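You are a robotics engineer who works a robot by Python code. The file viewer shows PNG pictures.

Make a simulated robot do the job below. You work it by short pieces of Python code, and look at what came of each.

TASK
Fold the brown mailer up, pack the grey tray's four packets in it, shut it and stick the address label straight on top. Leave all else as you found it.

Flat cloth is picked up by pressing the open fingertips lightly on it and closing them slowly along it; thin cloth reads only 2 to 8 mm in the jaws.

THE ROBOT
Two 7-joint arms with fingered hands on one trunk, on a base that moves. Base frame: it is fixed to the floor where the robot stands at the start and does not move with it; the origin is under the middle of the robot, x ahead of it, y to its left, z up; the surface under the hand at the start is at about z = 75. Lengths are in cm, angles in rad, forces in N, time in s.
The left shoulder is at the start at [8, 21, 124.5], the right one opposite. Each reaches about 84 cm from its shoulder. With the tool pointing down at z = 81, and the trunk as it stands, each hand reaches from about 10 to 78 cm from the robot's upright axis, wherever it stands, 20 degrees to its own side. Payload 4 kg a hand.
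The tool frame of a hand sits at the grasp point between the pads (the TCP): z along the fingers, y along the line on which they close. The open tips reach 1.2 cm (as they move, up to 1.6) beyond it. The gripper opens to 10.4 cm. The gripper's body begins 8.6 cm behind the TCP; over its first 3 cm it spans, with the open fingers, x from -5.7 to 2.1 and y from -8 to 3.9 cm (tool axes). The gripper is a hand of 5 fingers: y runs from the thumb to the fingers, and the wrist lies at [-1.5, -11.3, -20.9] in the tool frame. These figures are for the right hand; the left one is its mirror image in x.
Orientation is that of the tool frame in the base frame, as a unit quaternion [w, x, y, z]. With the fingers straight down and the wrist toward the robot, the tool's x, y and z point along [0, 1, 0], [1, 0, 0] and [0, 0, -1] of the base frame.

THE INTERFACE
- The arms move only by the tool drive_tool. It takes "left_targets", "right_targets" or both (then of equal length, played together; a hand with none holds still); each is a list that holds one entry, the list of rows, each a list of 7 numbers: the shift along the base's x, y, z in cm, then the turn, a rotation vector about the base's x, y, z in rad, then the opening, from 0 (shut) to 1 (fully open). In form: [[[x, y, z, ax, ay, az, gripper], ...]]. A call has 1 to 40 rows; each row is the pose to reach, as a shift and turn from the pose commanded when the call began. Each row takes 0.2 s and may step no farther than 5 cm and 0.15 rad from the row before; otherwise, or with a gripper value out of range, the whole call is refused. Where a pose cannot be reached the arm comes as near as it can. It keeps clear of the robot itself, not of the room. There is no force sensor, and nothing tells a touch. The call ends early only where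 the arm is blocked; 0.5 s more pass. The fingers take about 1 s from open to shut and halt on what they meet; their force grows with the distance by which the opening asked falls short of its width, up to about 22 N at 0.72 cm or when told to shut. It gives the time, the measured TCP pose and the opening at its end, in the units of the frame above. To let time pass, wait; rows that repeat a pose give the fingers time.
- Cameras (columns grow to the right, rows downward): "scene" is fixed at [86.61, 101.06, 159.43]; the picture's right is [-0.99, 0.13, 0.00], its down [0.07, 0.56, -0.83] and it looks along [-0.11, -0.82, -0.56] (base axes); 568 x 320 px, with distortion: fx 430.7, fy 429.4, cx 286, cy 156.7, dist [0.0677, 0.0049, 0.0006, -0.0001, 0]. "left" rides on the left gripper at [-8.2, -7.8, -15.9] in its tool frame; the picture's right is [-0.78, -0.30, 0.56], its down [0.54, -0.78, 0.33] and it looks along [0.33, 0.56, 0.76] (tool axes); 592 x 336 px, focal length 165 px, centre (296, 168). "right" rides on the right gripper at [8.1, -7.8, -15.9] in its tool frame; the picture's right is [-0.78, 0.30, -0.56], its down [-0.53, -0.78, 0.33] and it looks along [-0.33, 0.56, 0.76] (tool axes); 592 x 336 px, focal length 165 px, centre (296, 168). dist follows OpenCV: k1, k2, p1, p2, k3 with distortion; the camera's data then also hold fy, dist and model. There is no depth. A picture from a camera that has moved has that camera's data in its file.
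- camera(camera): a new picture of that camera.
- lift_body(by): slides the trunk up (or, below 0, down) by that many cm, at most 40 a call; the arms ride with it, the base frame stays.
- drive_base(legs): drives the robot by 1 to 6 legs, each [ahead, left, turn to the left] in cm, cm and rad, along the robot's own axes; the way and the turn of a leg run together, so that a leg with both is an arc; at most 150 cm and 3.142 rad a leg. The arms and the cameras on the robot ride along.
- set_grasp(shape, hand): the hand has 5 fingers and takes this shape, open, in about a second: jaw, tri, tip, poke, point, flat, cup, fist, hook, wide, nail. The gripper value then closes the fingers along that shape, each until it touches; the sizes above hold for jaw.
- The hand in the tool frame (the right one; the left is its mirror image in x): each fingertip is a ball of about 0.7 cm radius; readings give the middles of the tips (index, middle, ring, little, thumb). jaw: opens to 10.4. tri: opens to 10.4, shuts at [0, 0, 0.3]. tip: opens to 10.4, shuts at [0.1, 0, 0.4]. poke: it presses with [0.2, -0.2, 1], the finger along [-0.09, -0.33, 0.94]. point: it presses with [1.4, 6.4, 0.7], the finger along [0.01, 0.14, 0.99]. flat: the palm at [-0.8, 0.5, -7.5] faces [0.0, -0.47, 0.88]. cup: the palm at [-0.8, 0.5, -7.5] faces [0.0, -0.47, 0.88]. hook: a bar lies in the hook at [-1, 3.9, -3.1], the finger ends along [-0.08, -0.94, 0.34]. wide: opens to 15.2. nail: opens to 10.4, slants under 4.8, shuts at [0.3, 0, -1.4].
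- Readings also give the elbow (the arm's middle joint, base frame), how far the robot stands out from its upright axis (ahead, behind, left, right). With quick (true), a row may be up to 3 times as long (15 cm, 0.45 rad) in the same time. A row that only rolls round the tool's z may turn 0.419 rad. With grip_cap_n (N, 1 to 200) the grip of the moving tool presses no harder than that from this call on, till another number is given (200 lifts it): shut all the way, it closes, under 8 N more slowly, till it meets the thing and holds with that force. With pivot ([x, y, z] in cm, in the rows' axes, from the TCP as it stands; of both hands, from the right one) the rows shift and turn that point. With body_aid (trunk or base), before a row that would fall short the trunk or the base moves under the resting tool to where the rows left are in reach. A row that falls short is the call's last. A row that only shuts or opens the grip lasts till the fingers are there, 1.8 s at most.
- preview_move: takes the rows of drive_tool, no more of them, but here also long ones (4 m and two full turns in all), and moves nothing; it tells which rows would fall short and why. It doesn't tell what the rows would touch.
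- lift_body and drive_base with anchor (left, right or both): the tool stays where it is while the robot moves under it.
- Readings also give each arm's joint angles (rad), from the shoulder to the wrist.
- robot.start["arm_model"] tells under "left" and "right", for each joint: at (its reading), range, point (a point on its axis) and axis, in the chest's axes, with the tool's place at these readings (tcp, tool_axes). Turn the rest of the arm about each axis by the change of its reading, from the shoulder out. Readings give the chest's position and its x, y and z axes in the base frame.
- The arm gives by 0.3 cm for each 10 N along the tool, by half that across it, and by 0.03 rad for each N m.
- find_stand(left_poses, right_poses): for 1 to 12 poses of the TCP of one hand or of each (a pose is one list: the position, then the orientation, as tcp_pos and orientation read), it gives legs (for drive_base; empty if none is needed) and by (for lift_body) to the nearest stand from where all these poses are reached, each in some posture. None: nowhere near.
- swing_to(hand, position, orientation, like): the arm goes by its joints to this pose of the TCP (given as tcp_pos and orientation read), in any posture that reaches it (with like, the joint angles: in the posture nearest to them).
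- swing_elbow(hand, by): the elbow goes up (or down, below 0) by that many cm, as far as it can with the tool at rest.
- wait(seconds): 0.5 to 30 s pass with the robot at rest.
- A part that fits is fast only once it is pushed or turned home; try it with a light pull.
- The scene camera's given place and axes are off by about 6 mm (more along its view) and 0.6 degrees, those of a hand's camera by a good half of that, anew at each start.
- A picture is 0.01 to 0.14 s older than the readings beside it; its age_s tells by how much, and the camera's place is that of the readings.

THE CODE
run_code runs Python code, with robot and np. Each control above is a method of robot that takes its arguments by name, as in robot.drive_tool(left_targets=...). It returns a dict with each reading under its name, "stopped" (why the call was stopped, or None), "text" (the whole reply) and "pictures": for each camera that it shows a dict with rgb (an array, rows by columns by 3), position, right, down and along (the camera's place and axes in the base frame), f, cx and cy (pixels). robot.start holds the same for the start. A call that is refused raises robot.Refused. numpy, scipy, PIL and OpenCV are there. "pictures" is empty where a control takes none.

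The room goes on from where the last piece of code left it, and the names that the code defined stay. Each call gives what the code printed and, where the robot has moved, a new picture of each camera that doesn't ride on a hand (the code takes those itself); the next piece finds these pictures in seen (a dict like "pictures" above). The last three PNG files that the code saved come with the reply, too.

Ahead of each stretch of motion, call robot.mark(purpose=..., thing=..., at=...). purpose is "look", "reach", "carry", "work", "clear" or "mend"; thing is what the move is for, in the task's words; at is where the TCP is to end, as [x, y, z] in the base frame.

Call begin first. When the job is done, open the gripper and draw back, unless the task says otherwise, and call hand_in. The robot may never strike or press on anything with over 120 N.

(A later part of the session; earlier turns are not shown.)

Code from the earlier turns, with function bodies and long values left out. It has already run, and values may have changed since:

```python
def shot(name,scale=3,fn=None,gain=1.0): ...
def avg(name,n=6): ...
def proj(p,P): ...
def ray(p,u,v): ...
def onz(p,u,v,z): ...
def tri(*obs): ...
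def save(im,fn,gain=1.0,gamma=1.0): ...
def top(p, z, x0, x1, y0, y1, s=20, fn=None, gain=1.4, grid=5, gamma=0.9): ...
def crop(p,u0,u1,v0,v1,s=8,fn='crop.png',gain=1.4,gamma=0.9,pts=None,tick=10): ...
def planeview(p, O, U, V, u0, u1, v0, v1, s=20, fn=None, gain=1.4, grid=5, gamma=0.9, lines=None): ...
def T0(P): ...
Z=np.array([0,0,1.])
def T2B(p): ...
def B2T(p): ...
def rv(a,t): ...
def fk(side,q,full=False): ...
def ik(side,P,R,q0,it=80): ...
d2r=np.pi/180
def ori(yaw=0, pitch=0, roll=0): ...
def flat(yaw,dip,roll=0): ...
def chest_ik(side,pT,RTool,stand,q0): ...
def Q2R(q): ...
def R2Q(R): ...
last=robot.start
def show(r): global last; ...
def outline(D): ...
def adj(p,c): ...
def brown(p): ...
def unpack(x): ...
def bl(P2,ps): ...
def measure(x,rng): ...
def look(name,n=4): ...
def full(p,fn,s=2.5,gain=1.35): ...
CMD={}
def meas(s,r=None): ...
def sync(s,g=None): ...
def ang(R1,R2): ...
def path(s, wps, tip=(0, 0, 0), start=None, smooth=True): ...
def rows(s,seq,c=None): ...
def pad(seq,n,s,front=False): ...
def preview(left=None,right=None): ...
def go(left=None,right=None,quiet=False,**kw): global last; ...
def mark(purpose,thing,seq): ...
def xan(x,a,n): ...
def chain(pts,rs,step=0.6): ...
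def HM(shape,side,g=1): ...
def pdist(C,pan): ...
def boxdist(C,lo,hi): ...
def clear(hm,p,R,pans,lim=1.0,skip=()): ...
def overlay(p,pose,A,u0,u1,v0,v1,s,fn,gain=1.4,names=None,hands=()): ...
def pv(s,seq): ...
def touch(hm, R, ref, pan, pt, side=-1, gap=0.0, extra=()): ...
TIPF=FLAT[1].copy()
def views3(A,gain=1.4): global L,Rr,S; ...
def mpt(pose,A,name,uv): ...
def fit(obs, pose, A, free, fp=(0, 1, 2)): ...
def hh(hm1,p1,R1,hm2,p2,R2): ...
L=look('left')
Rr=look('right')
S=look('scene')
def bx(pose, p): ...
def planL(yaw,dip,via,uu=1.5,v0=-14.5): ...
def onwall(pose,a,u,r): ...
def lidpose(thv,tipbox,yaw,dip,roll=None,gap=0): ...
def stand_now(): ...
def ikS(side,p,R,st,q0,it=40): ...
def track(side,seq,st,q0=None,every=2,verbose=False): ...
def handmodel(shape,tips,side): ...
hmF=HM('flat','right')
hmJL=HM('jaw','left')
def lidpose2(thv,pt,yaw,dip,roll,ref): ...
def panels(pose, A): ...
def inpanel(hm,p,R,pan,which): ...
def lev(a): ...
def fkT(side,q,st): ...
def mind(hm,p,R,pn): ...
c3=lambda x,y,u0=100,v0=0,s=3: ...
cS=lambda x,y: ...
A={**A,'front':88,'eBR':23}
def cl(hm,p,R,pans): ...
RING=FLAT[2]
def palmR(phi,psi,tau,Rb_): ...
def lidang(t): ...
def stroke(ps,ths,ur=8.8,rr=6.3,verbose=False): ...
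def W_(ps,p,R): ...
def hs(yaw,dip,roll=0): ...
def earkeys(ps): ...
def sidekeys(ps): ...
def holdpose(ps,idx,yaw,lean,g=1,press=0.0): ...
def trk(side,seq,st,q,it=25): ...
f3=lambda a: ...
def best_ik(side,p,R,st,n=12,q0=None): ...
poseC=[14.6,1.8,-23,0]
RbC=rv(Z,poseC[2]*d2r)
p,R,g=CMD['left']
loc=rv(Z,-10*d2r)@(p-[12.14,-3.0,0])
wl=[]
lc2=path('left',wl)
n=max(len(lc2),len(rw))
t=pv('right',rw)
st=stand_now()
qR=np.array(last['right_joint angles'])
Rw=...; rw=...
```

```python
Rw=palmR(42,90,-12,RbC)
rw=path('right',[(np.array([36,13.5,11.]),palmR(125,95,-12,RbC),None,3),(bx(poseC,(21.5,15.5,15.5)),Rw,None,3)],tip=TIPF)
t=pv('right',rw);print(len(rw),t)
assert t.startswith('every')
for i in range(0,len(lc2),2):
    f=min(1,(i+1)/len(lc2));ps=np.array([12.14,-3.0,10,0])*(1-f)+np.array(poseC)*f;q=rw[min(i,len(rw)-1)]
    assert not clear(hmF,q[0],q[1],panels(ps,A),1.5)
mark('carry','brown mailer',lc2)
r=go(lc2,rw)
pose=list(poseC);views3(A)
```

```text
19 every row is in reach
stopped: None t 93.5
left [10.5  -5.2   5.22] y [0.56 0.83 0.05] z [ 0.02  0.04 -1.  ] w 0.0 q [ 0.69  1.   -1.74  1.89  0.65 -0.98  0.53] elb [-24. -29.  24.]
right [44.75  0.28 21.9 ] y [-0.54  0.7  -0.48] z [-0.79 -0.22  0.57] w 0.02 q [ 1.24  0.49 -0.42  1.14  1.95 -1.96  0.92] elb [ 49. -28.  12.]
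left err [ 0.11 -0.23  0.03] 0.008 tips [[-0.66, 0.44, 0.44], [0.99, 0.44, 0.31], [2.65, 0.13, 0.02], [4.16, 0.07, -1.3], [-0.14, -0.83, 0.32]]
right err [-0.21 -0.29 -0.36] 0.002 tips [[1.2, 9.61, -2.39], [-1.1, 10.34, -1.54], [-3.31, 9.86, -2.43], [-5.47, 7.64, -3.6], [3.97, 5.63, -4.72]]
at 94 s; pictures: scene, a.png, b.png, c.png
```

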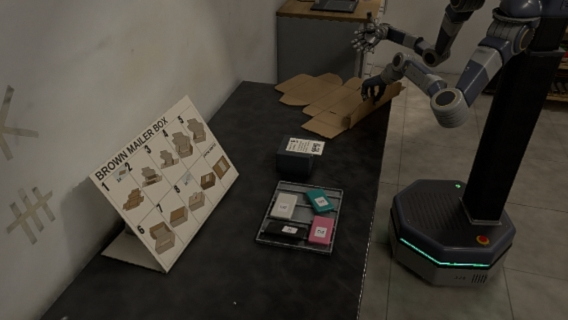

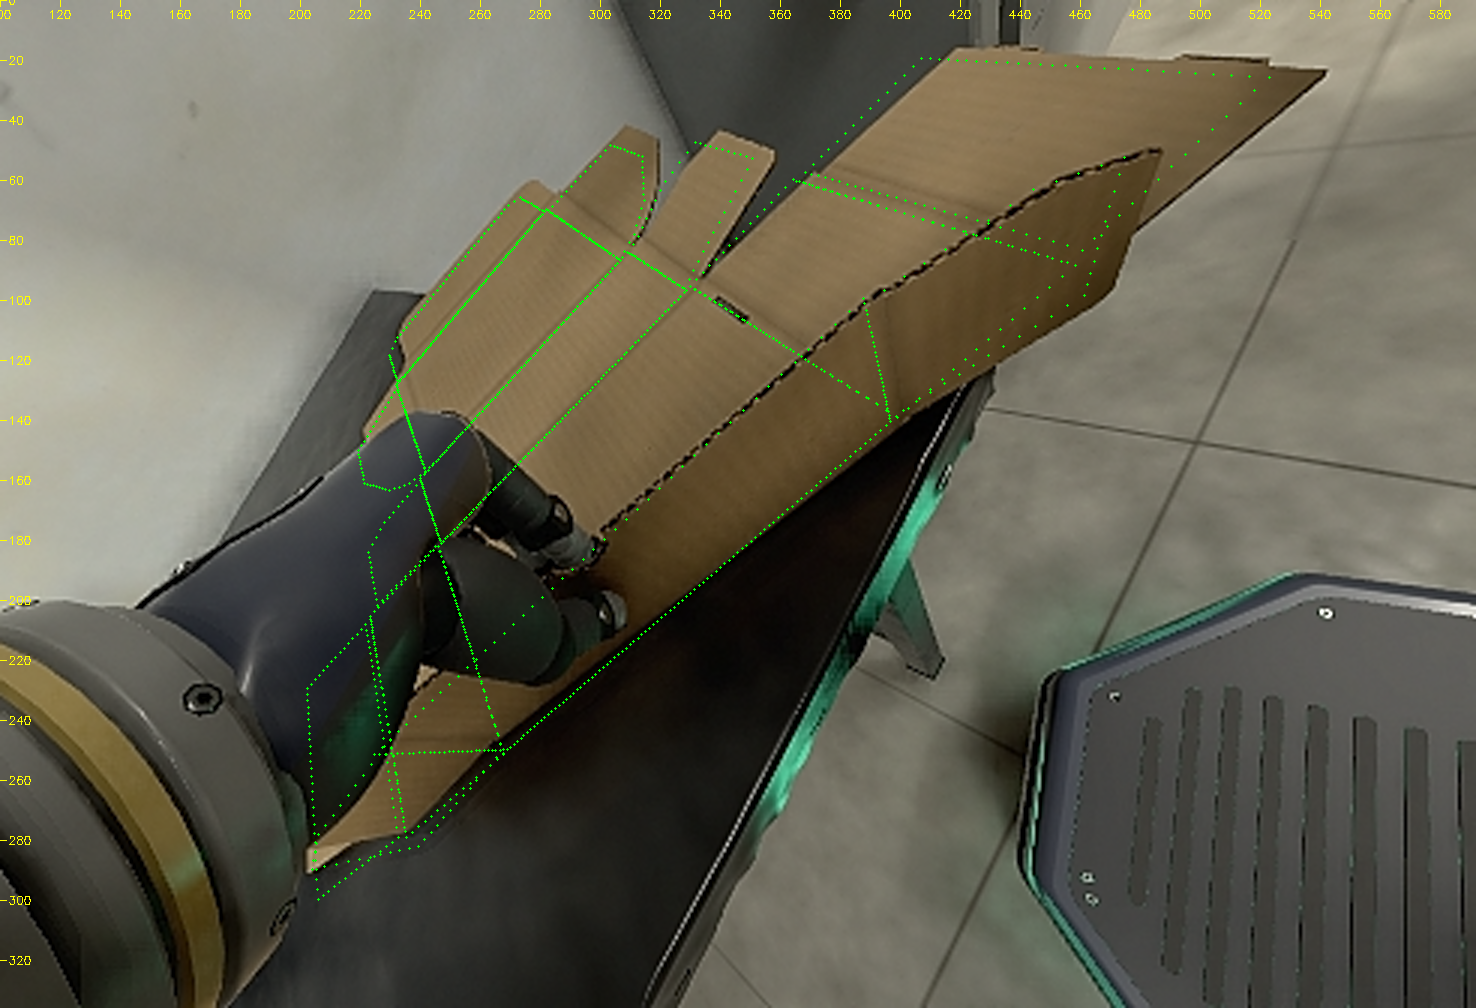

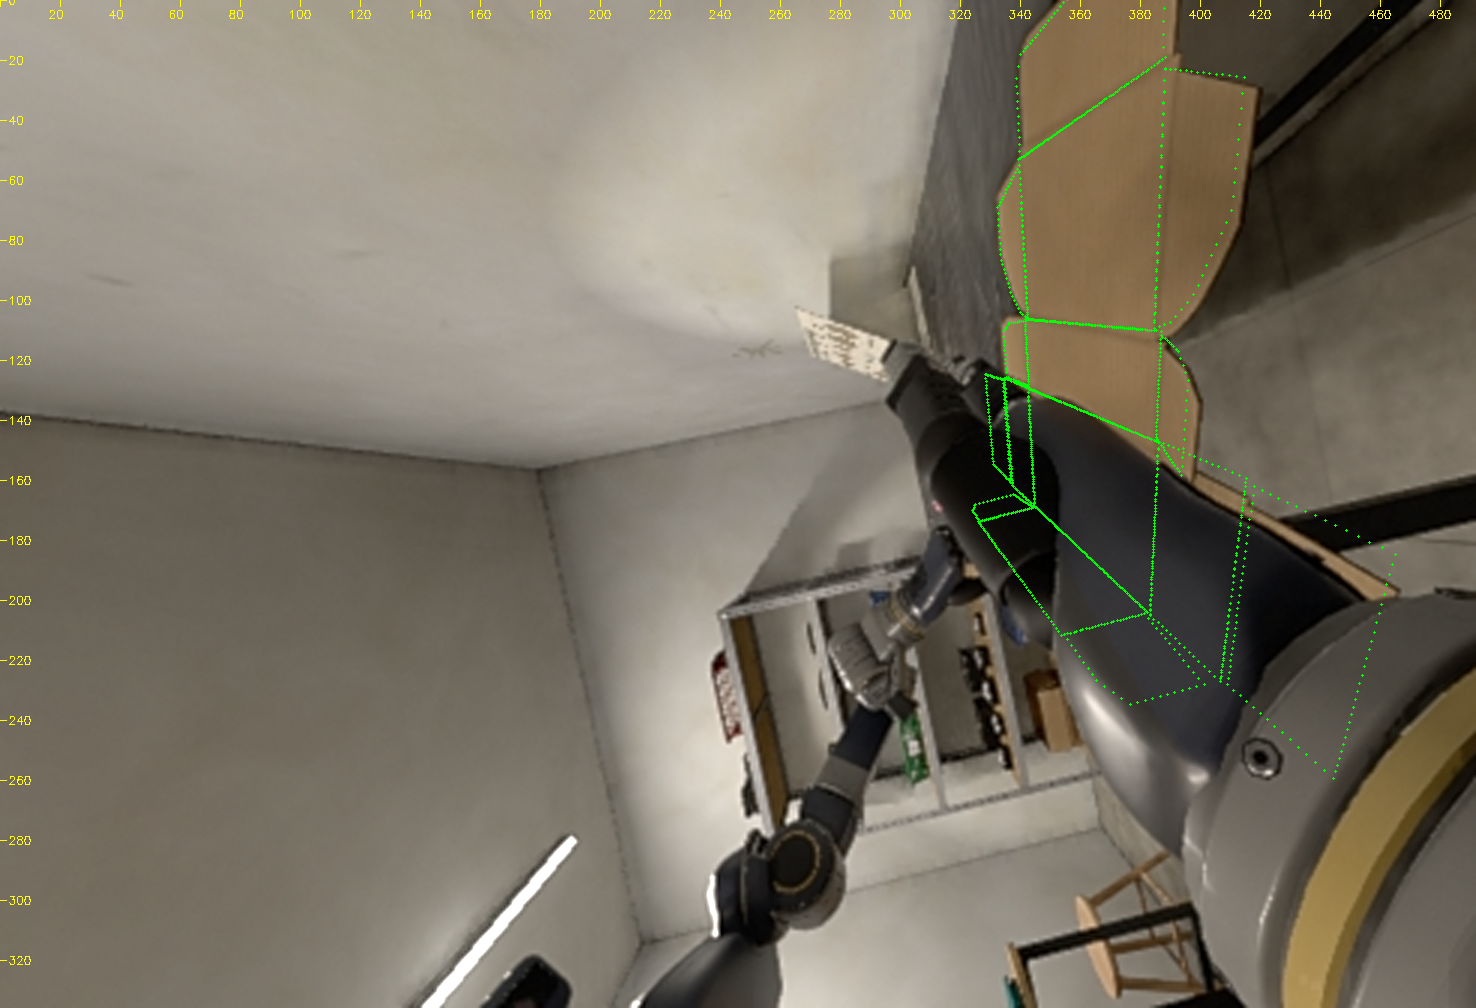

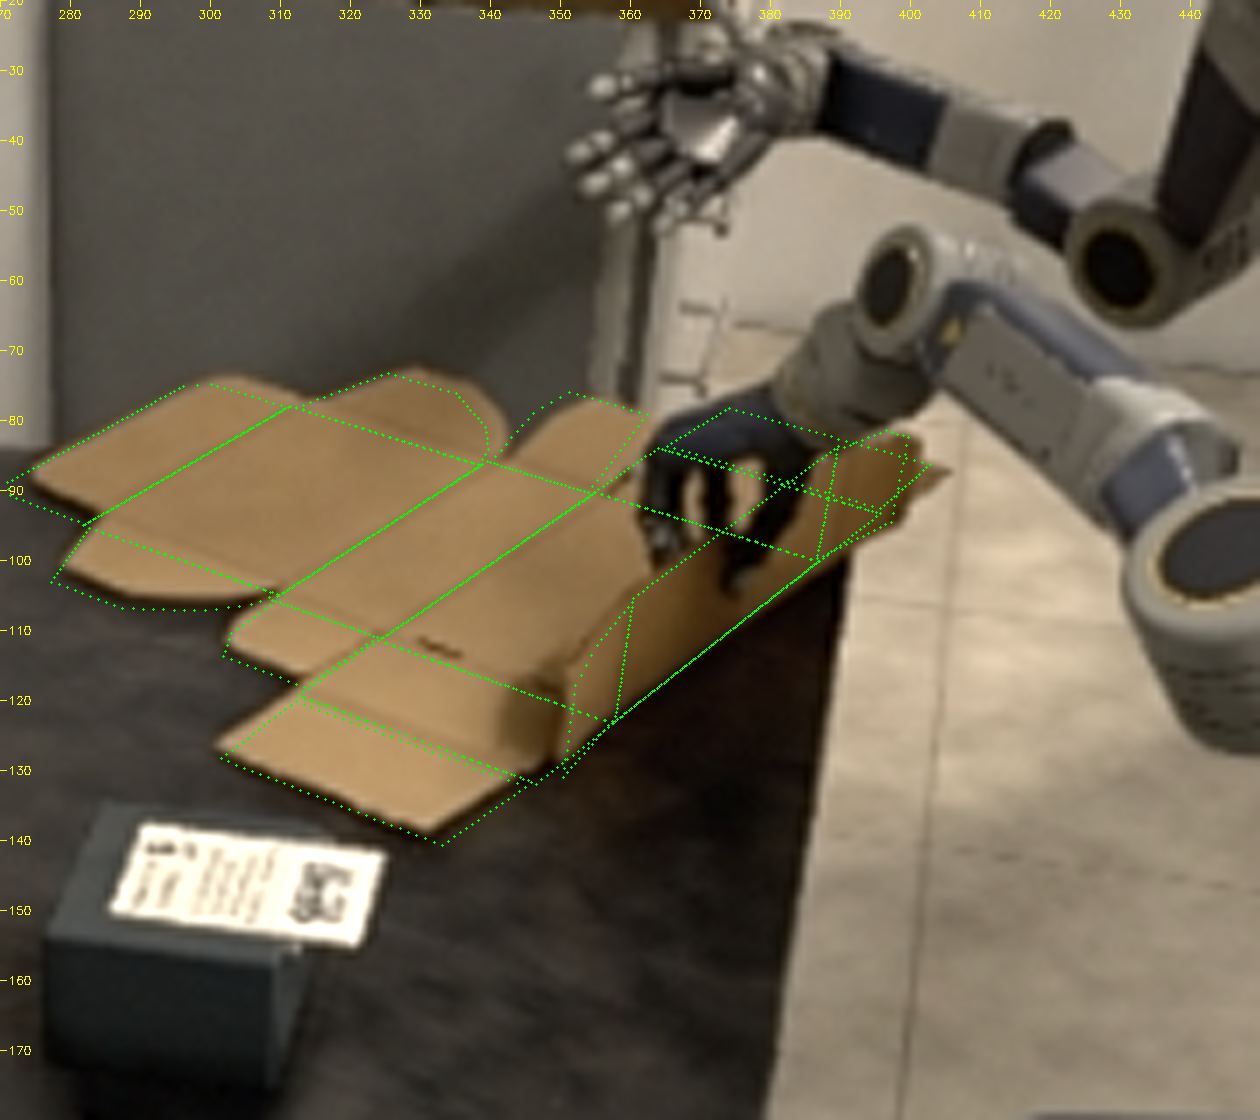

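```python
obs=[(L,'base',(11.47,4.05),c3(733,309)),(L,'iR',(28.28,7.1),c3(955,50)),(L,'iR',(28.28,-7.1),c3(1327,72)),(L,'lid',(11.05,30.3),c3(560,192)),(L,'front',(11.8,-15.43),c3(882,292)),
(L,'eBR',(19.1,8),c3(775,151)),(S,'iL',(-28.28,7.1),cS(215,746)),(S,'iL',(-28.28,-7.1),cS(430,828)),(S,'base',(-11.47,4.05),cS(440,648)),(Rr,'lid',(11.05,30.3),c3(1175,57,0)),(Rr,'lid',(11.05,15.45),c3(1168,340,0))]
p1,A1=fit(obs,pose,A,['front','eBR'],fp=(0,1,2,3))
pose=[*np.round(p1[:3],2),0];Rb=rv(Z,pose[2]*d2r)
hold0=holdpose(pose,(5,-2.6),-90,-8,1,0.55)
p,R,g=CMD['left']
Rm=Rb@ori(-50,0)
lh=path('left',[(p+[0,0,0.3],R,0.25,1,2),(p+[0,0,4.6],R,0.3,2),(bx(pose,(-0.8,-3.6,10.3)),Rb@ori(-62,0),0.7,2.5),(hold0[0]+[0,0,5],hold0[1],1,2.5),(hold0[0]+[0,0,1.0],None,1,2),(hold0[0],None,1,0.5)])
print(len(lh),pv('left',lh))
pn=panels(pose,A)
for i,q in enumerate(lh): print(i,clear(HM('jaw','left',q[2]),q[0],q[1],pn,0.7),end=' ')
```

```text
pose [ 15.02   1.43 -25.08   0.11] {'front': np.float64(89.4), 'eBR': np.float64(21.2)} res [-0.3  0.7 -0.2 -1.9 -0.6 -0.7  0.1  1.3 -0.4  0.7  0.5 -0.6  0.3  0.
  0.3  1.1  0.2  0.   2.5  0.4 -1.9  0.4]
19 every row is in reach
0 ['front-thumb 0.5'] 1 [] 2 [] 3 [] 4 [] 5 [] 6 [] 7 [] 8 [] 9 [] 10 [] 11 [] 12 [] 13 [] 14 [] 15 [] 16 ['base-middle 0.5'] 17 ['base-middle -0.2', 'table-middle 0.0'] 18 ['base-middle -0.5', 'table-middle -0.3']
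at 94 s; pictures: scene
```

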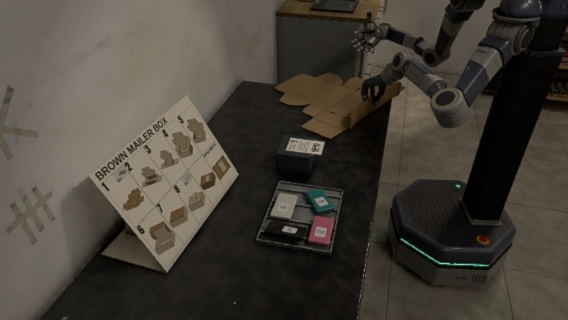

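```python
lh=path('left',[(p+[0,0,0.3],R,0.25,1,2),(p+[0,0,4.6],R,0.3,2),(bx(pose,(-0.8,-3.6,10.3)),Rb@ori(-62,0),0.7,2.5),(hold0[0]+[0,0,3.5],hold0[1],1,2.2)])
for q in lh[1:]: assert not clear(HM('jaw','left',q[2]),q[0],q[1],pn,0.5)
mark('reach','brown mailer',[hold0])
r=go(lh,quiet=True)
pR,RR_=meas('right')
print([clear(hmF,pR-[0,0,d],RR_,pn,2.0) for d in(8,12,16,20,21)])
assert not any(clear(hmF,pR-[0,0,d],RR_,pn,1.0) for d in(8,12,14,16,18,20,21))
r=robot.lift_body(by=-21,anchor='left');show(r)
print(meas('left')[0]-CMD['left'][0],stand_now())
sync('right');views3(A)
```

```text
[[], [], [], [], []]
stopped: None t 101.7
left [13.54 -0.13  4.42] y [ 0.91 -0.42  0.  ] z [-0.06 -0.13 -0.99] w 9.54 q [ 0.06  1.58 -1.3   0.89  2.08 -1.75 -1.23] elb [-13. -15.  19.]
right [44.75  0.51  1.14] y [-0.53  0.7  -0.48] z [-0.79 -0.22  0.57] w 0.02 q [ 1.25  0.49 -0.43  1.14  1.96 -1.96  0.91] elb [ 49. -28.  -9.]
[ 0.17002377 -0.16129787  0.04080236] [np.float64(19.318986343357867), np.float64(-46.7021195093451), 0.22000000000000003, -31.090000000000003]
at 102 s; pictures: scene, a.png, b.png, c.png
```

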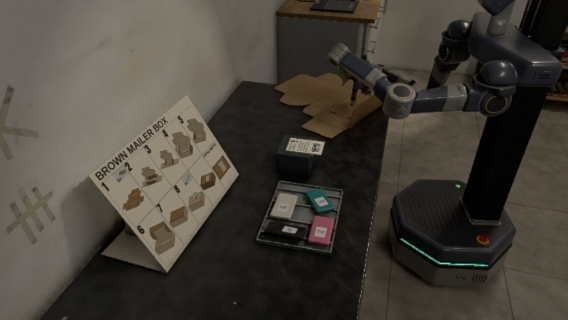

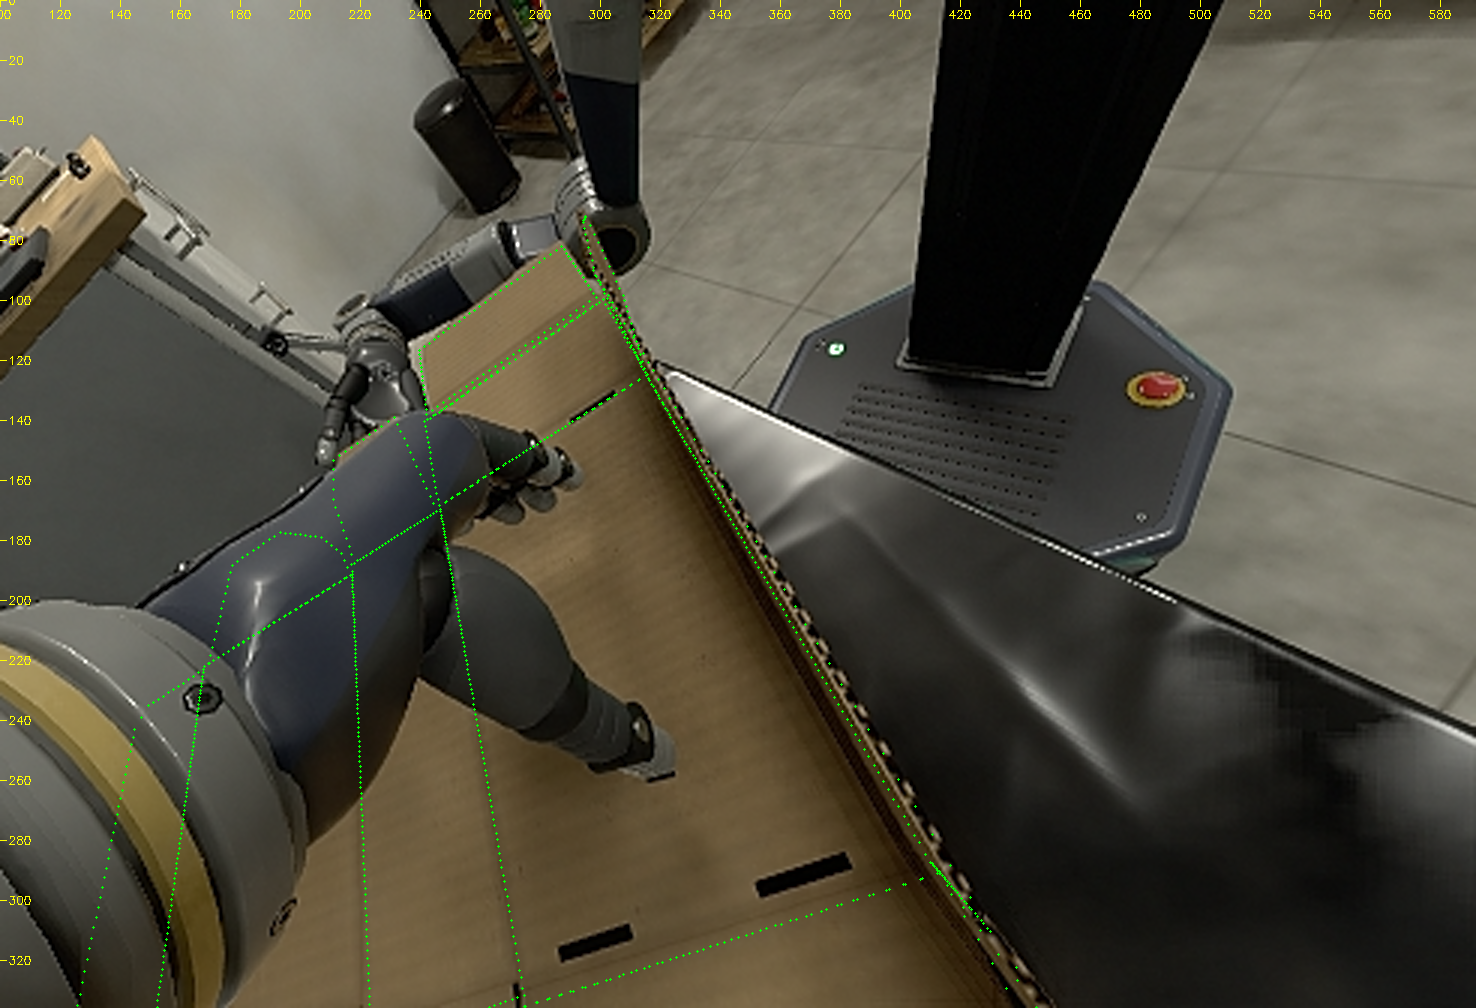

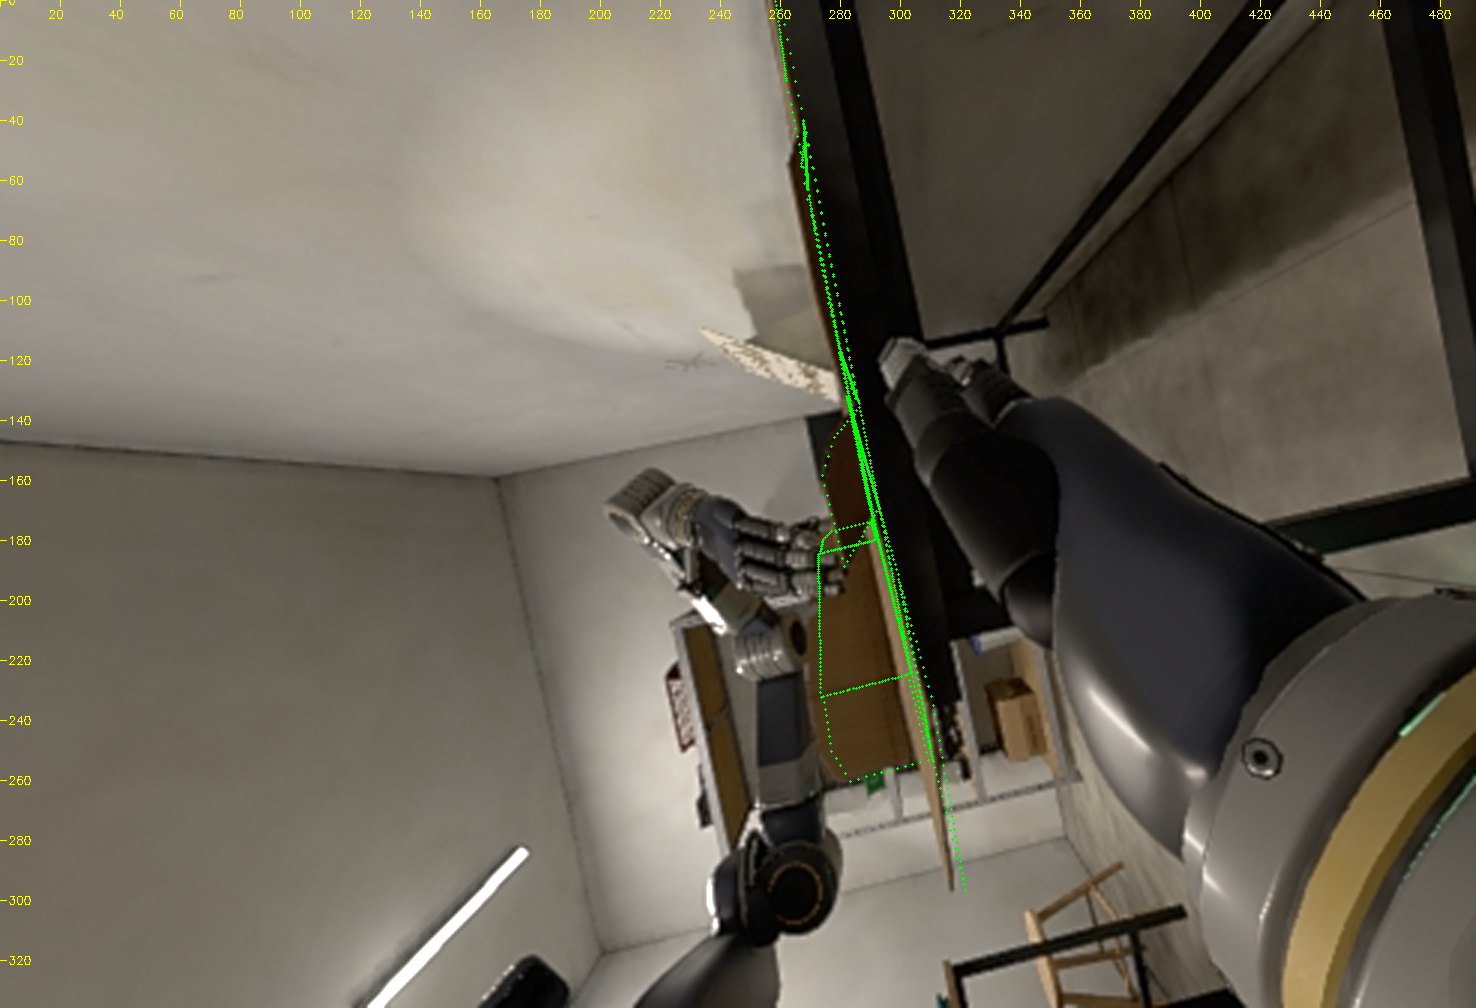

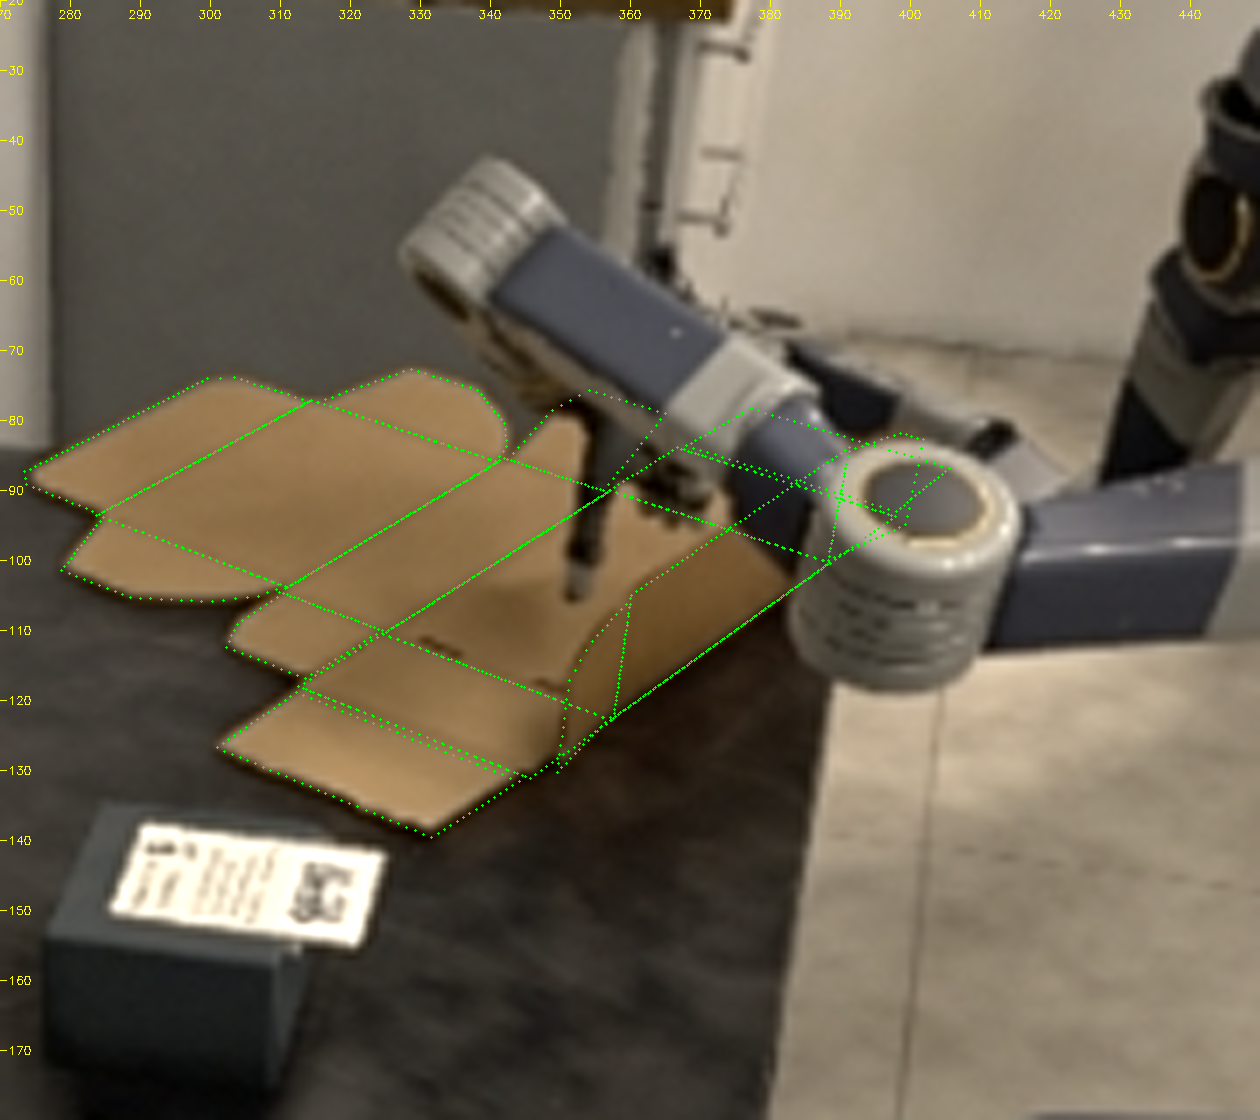

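```python
print(last['left_fingertips'])
sync('left',1.0)
def stroke(ps,ths,ur=8.6,rr=6.3,verbose=False):
    Rb_=rv(Z,ps[2]*d2r);out=[]
    for t in ths:
        phi=np.interp(t,[0,30,90,140],[12,30,80,106]);psi=np.interp(t,[0,60,100,140],[86,93,101,104]);tau=np.interp(t,[0,90,140],[14,13,12])
        R=palmR(phi,psi,tau,Rb_);Aa={**A,'back':t,'lid':lidang(t),'eBR':np.interp(t,[90,110,140],[21,10,0])};pn=panels(ps,Aa)
        p=touch(hmF,R,RING,pn['back'],(ur,7.7+rr),extra=(pn['lid'],))
        if verbose:print(t,(p+R@RING).round(1),clear(hmF,p,R,pn,1.0))
        out.append([p,R,1.0])
    return out
ths=np.arange(0,121,6.);sq=stroke(pose,ths);stroke(pose,[0,6,18,45,90,120,140],verbose=True)
tp0=sq[0][0]+sq[0][1]@TIPF
pre=path('right',[(bx(pose,(15.5,16,-4.8)),palmR(22,87,4,Rb),None,2.5),(tp0+[0.5,0,-1.3],sq[0][1],None,2),(tp0,None,None,1)],tip=TIPF)
pn=panels(pose,A)
for i,q in enumerate(pre): print(i,clear(hmF,q[0],q[1],pn,1.0),end=' ')
print();print(pv('right',pre+sq+stroke(pose,[126,132,138,144])))
print(trk('right',pre+sq,stand_now(),np.array(last['right_joint angles'])))
hold1=holdpose(pose,(5,-2.7),-90,21,1,0.55)
lpress=path('left',[(hold0[0]+[0,0,1.0],hold0[1],1,1.5),(hold0[0],None,1,0.4)])
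llean=[holdpose(pose,(5,-2.6-0.1*f),-90,-8+29*f,1,0.55) for f in np.clip((ths-48)/(108-48),0,1)]
print(pv('left',lpress+llean))
print([hh(hmJL,llean[-1][0],llean[-1][1],hmF,*k[:2]) for k in stroke(pose,[120,140])])
```

```text
[[-0.64, 5.84, 0.29], [1.13, 5.91, 0.4], [2.8, 5.99, 0.03], [4.29, 5.66, -1.94], [-0.04, -5.84, 0.15]]
0 [28.7 10.5 -2.1] ['back-middle 0.7', 'lid-index 0.0']
6 [28.8 10.6 -1.3] ['back-middle 0.6', 'lid-index 0.0']
18 [28.8 10.6  0.4] ['back-middle 0.5', 'lid-index 0.0']
45 [28.3  9.5  3.7] ['back-ring 0.2', 'lid-middle 0.0', 'eBR-little 1.0']
90 [26.4  5.5  6.3] ['back-ring 0.0', 'lid-middle 0.0', 'eBR-little 0.4']
120 [25.1  2.7  6. ] ['back-little 0.0', 'lid-middle 0.6', 'eBR-little 0.1']
140 [24.4  1.2  5.1] ['back-little 0.0', 'lid-index 0.5', 'eBR-little 0.1']
0 [] 1 [] 2 [] 3 [] 4 [] 5 [] 6 [] 7 ['lid-index 0.9'] 8 ['back-middle 0.7', 'lid-index 0.0'] 
every row is in reach
(np.float64(0.0), np.float64(0.16), 20, array([ 1.22775048,  0.96328075, -1.02392826,  1.55652885,  2.2399336 ,
       -1.66253447,  0.48002435]))
every row is in reach
['little/middle 4.1', 'little/middle 2.2']
at 105 s; pictures: scene
```

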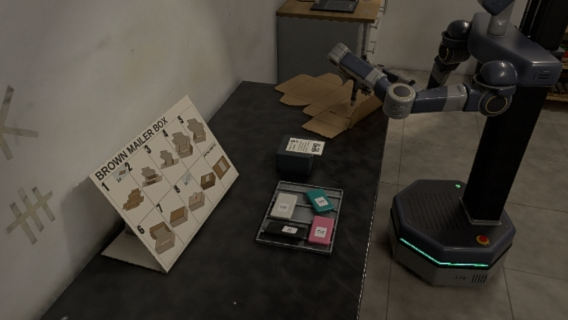

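```python
mark('reach','brown mailer',pre)
r=go(pad(lpress,len(pre),'left'),pre,quiet=True);print(r['left_fingertips'],(meas('left')[0]-CMD['left'][0]).round(2))
k=9
mark('work','brown mailer',sq[:k])
r=go(None,sq[1:k])
views3({**A,'back':ths[k-1]})
```

```text
[[-0.64, 5.84, 0.29], [1.13, 5.91, 0.4], [2.8, 5.99, 0.03], [4.29, 5.66, -1.94], [-0.04, -5.84, 0.15]] [0.03 0.1  0.54]
stopped: None t 109.7
left [13.42  0.16  1.42] y [ 0.91 -0.42  0.03] z [-0.03 -0.13 -0.99] w 9.57 q [ 0.08  1.51 -1.3   0.9   2.05 -1.71 -1.27] elb [-13. -15.  16.]
right [35.79  4.7   9.66] y [-0.8   0.56 -0.21] z [-0.53 -0.51  0.68] w 0.02 q [ 0.84  0.64 -0.43  1.04  2.29 -1.85  0.87] elb [ 48. -21.  -6.]
left err [0.05 0.12 0.54] 0.029 tips [[-0.64, 5.84, 0.29], [1.13, 5.91, 0.4], [2.8, 5.99, 0.03], [4.29, 5.66, -1.94], [-0.04, -5.84, 0.15]]
right err [ 0.13 -0.09 -0.19] 0.016 tips [[1.16, 9.57, -2.44], [-0.97, 10.69, -2.17], [-3.31, 9.86, -2.43], [-5.47, 7.64, -3.6], [3.97, 5.63, -4.72]]
at 110 s; pictures: scene, a.png, b.png, c.png
```

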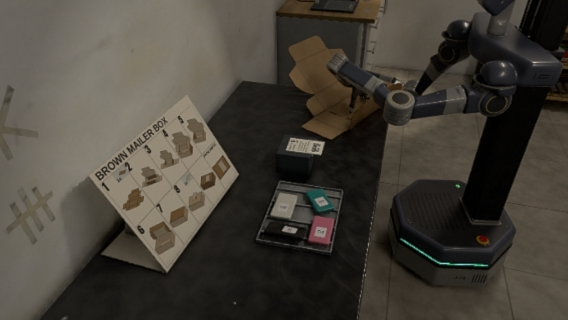

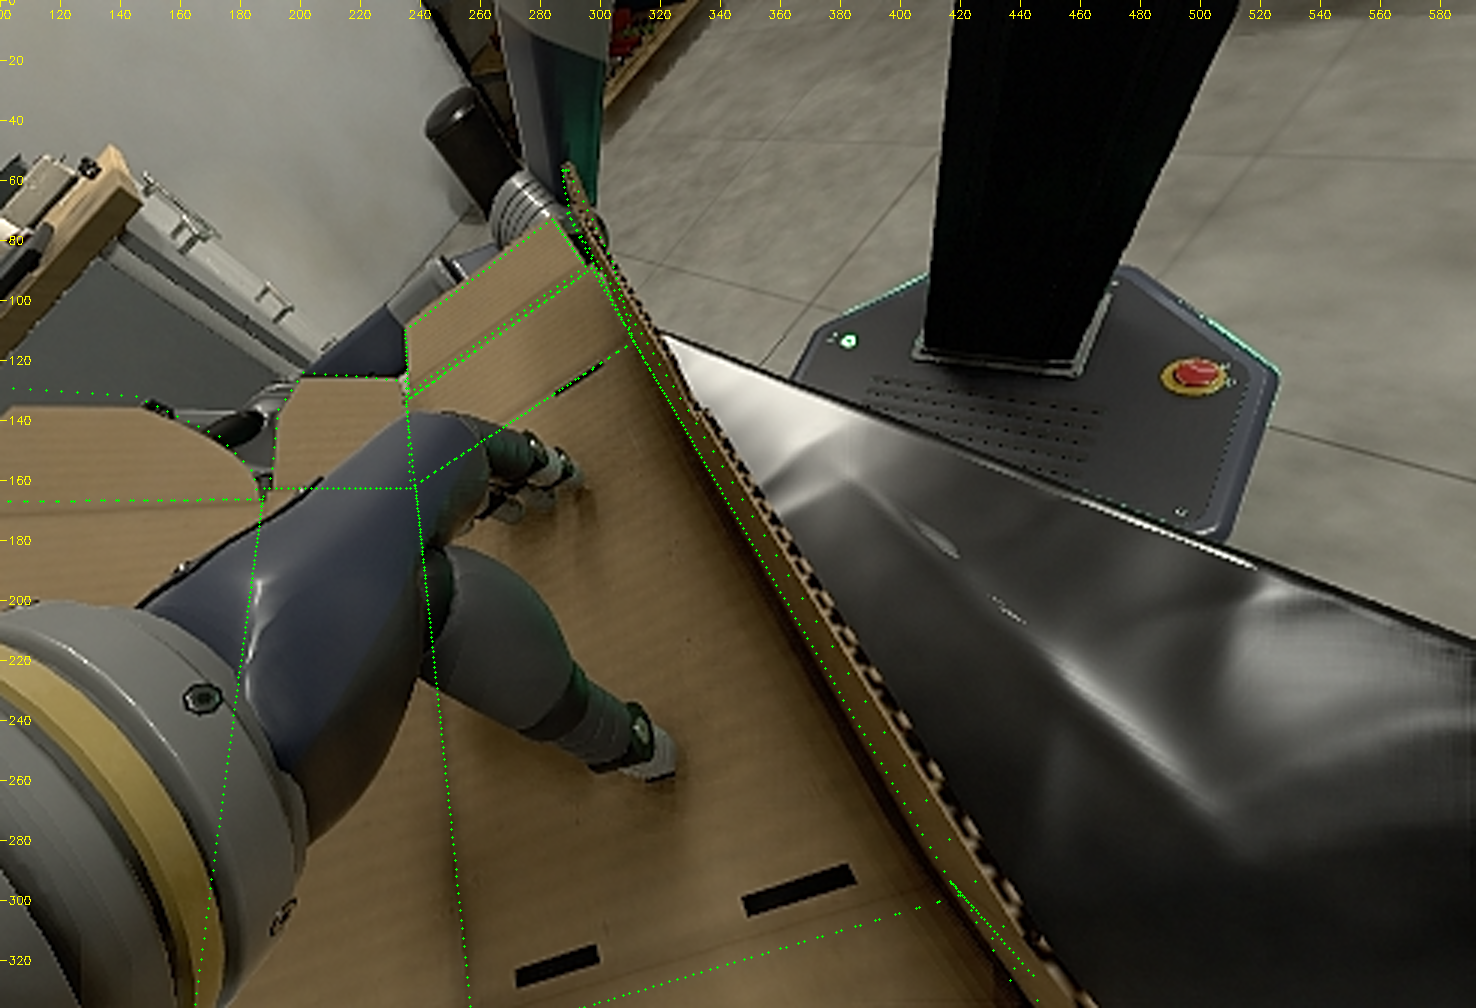

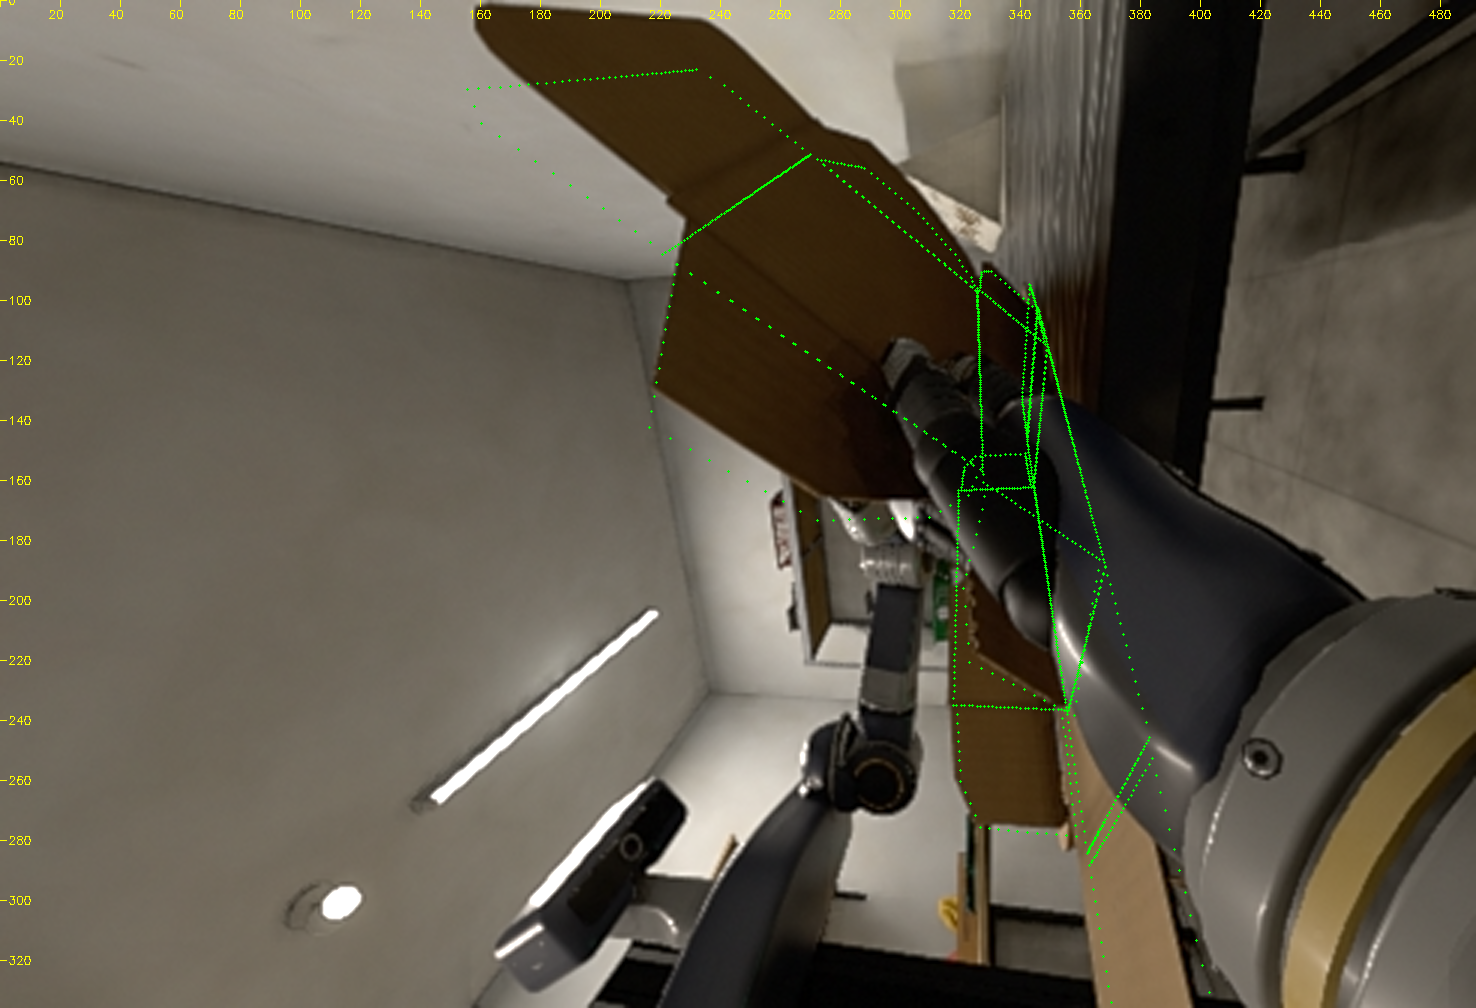

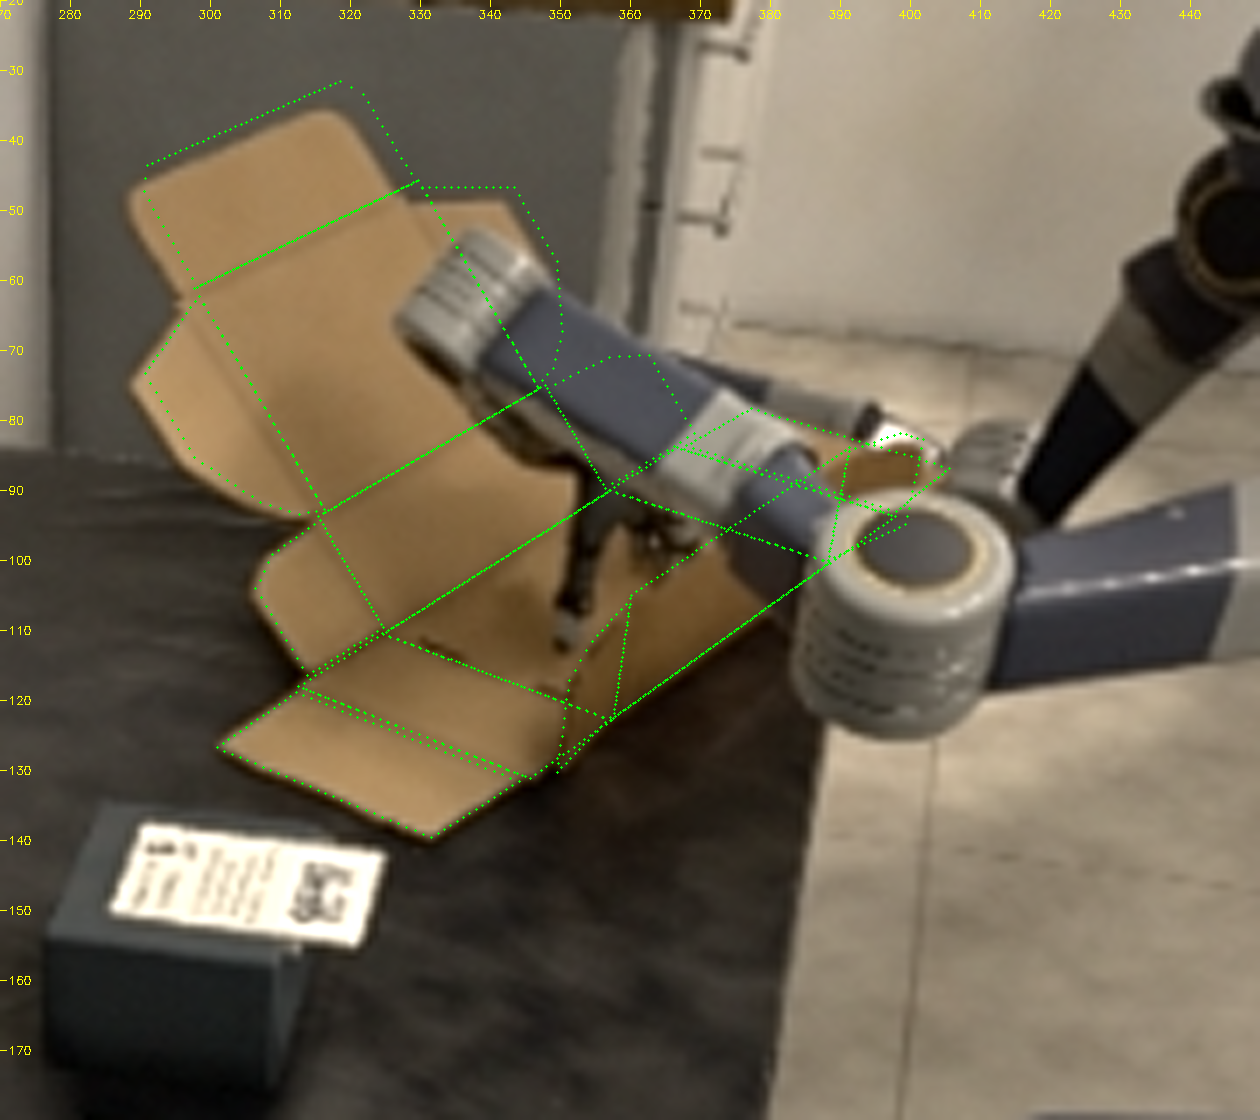

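```python
k2=20
mark('work','brown mailer',sq[:k2])
r=go(llean[k:k2],sq[k:k2])
views3({**A,'back':ths[k2-1],'lid':-10,'eBR':8})
```

```text
stopped: None t 113.0
left [13.21 -0.32  1.38] y [ 0.9  -0.43  0.02] z [ 0.17  0.32 -0.93] w 9.2 q [ 0.41  1.4  -1.27  1.46  1.88 -1.3  -1.35] elb [-22. -20.  13.]
right [30.19 -4.59 11.09] y [-0.73  0.66 -0.17] z [-0.65 -0.75 -0.1 ] w 0.02 q [ 1.04  0.79 -0.67  1.55  2.07 -1.84  0.62] elb [ 54. -21.  -4.]
left err [-0.04 -0.1   0.55] 0.019 tips [[-0.52, 5.99, 0.21], [1.07, 5.99, 0.48], [2.8, 5.99, 0.03], [4.29, 5.66, -1.94], [0.02, -5.7, 0.06]]
right err [-0.06  0.14  0.15] 0.023 tips [[1.09, 9.68, -2.35], [-1.05, 10.51, -1.73], [-3.16, 9.79, -2.52], [-5.47, 7.64, -3.6], [3.97, 5.63, -4.72]]
at 114 s; pictures: scene, a.png, b.png, c.png
```

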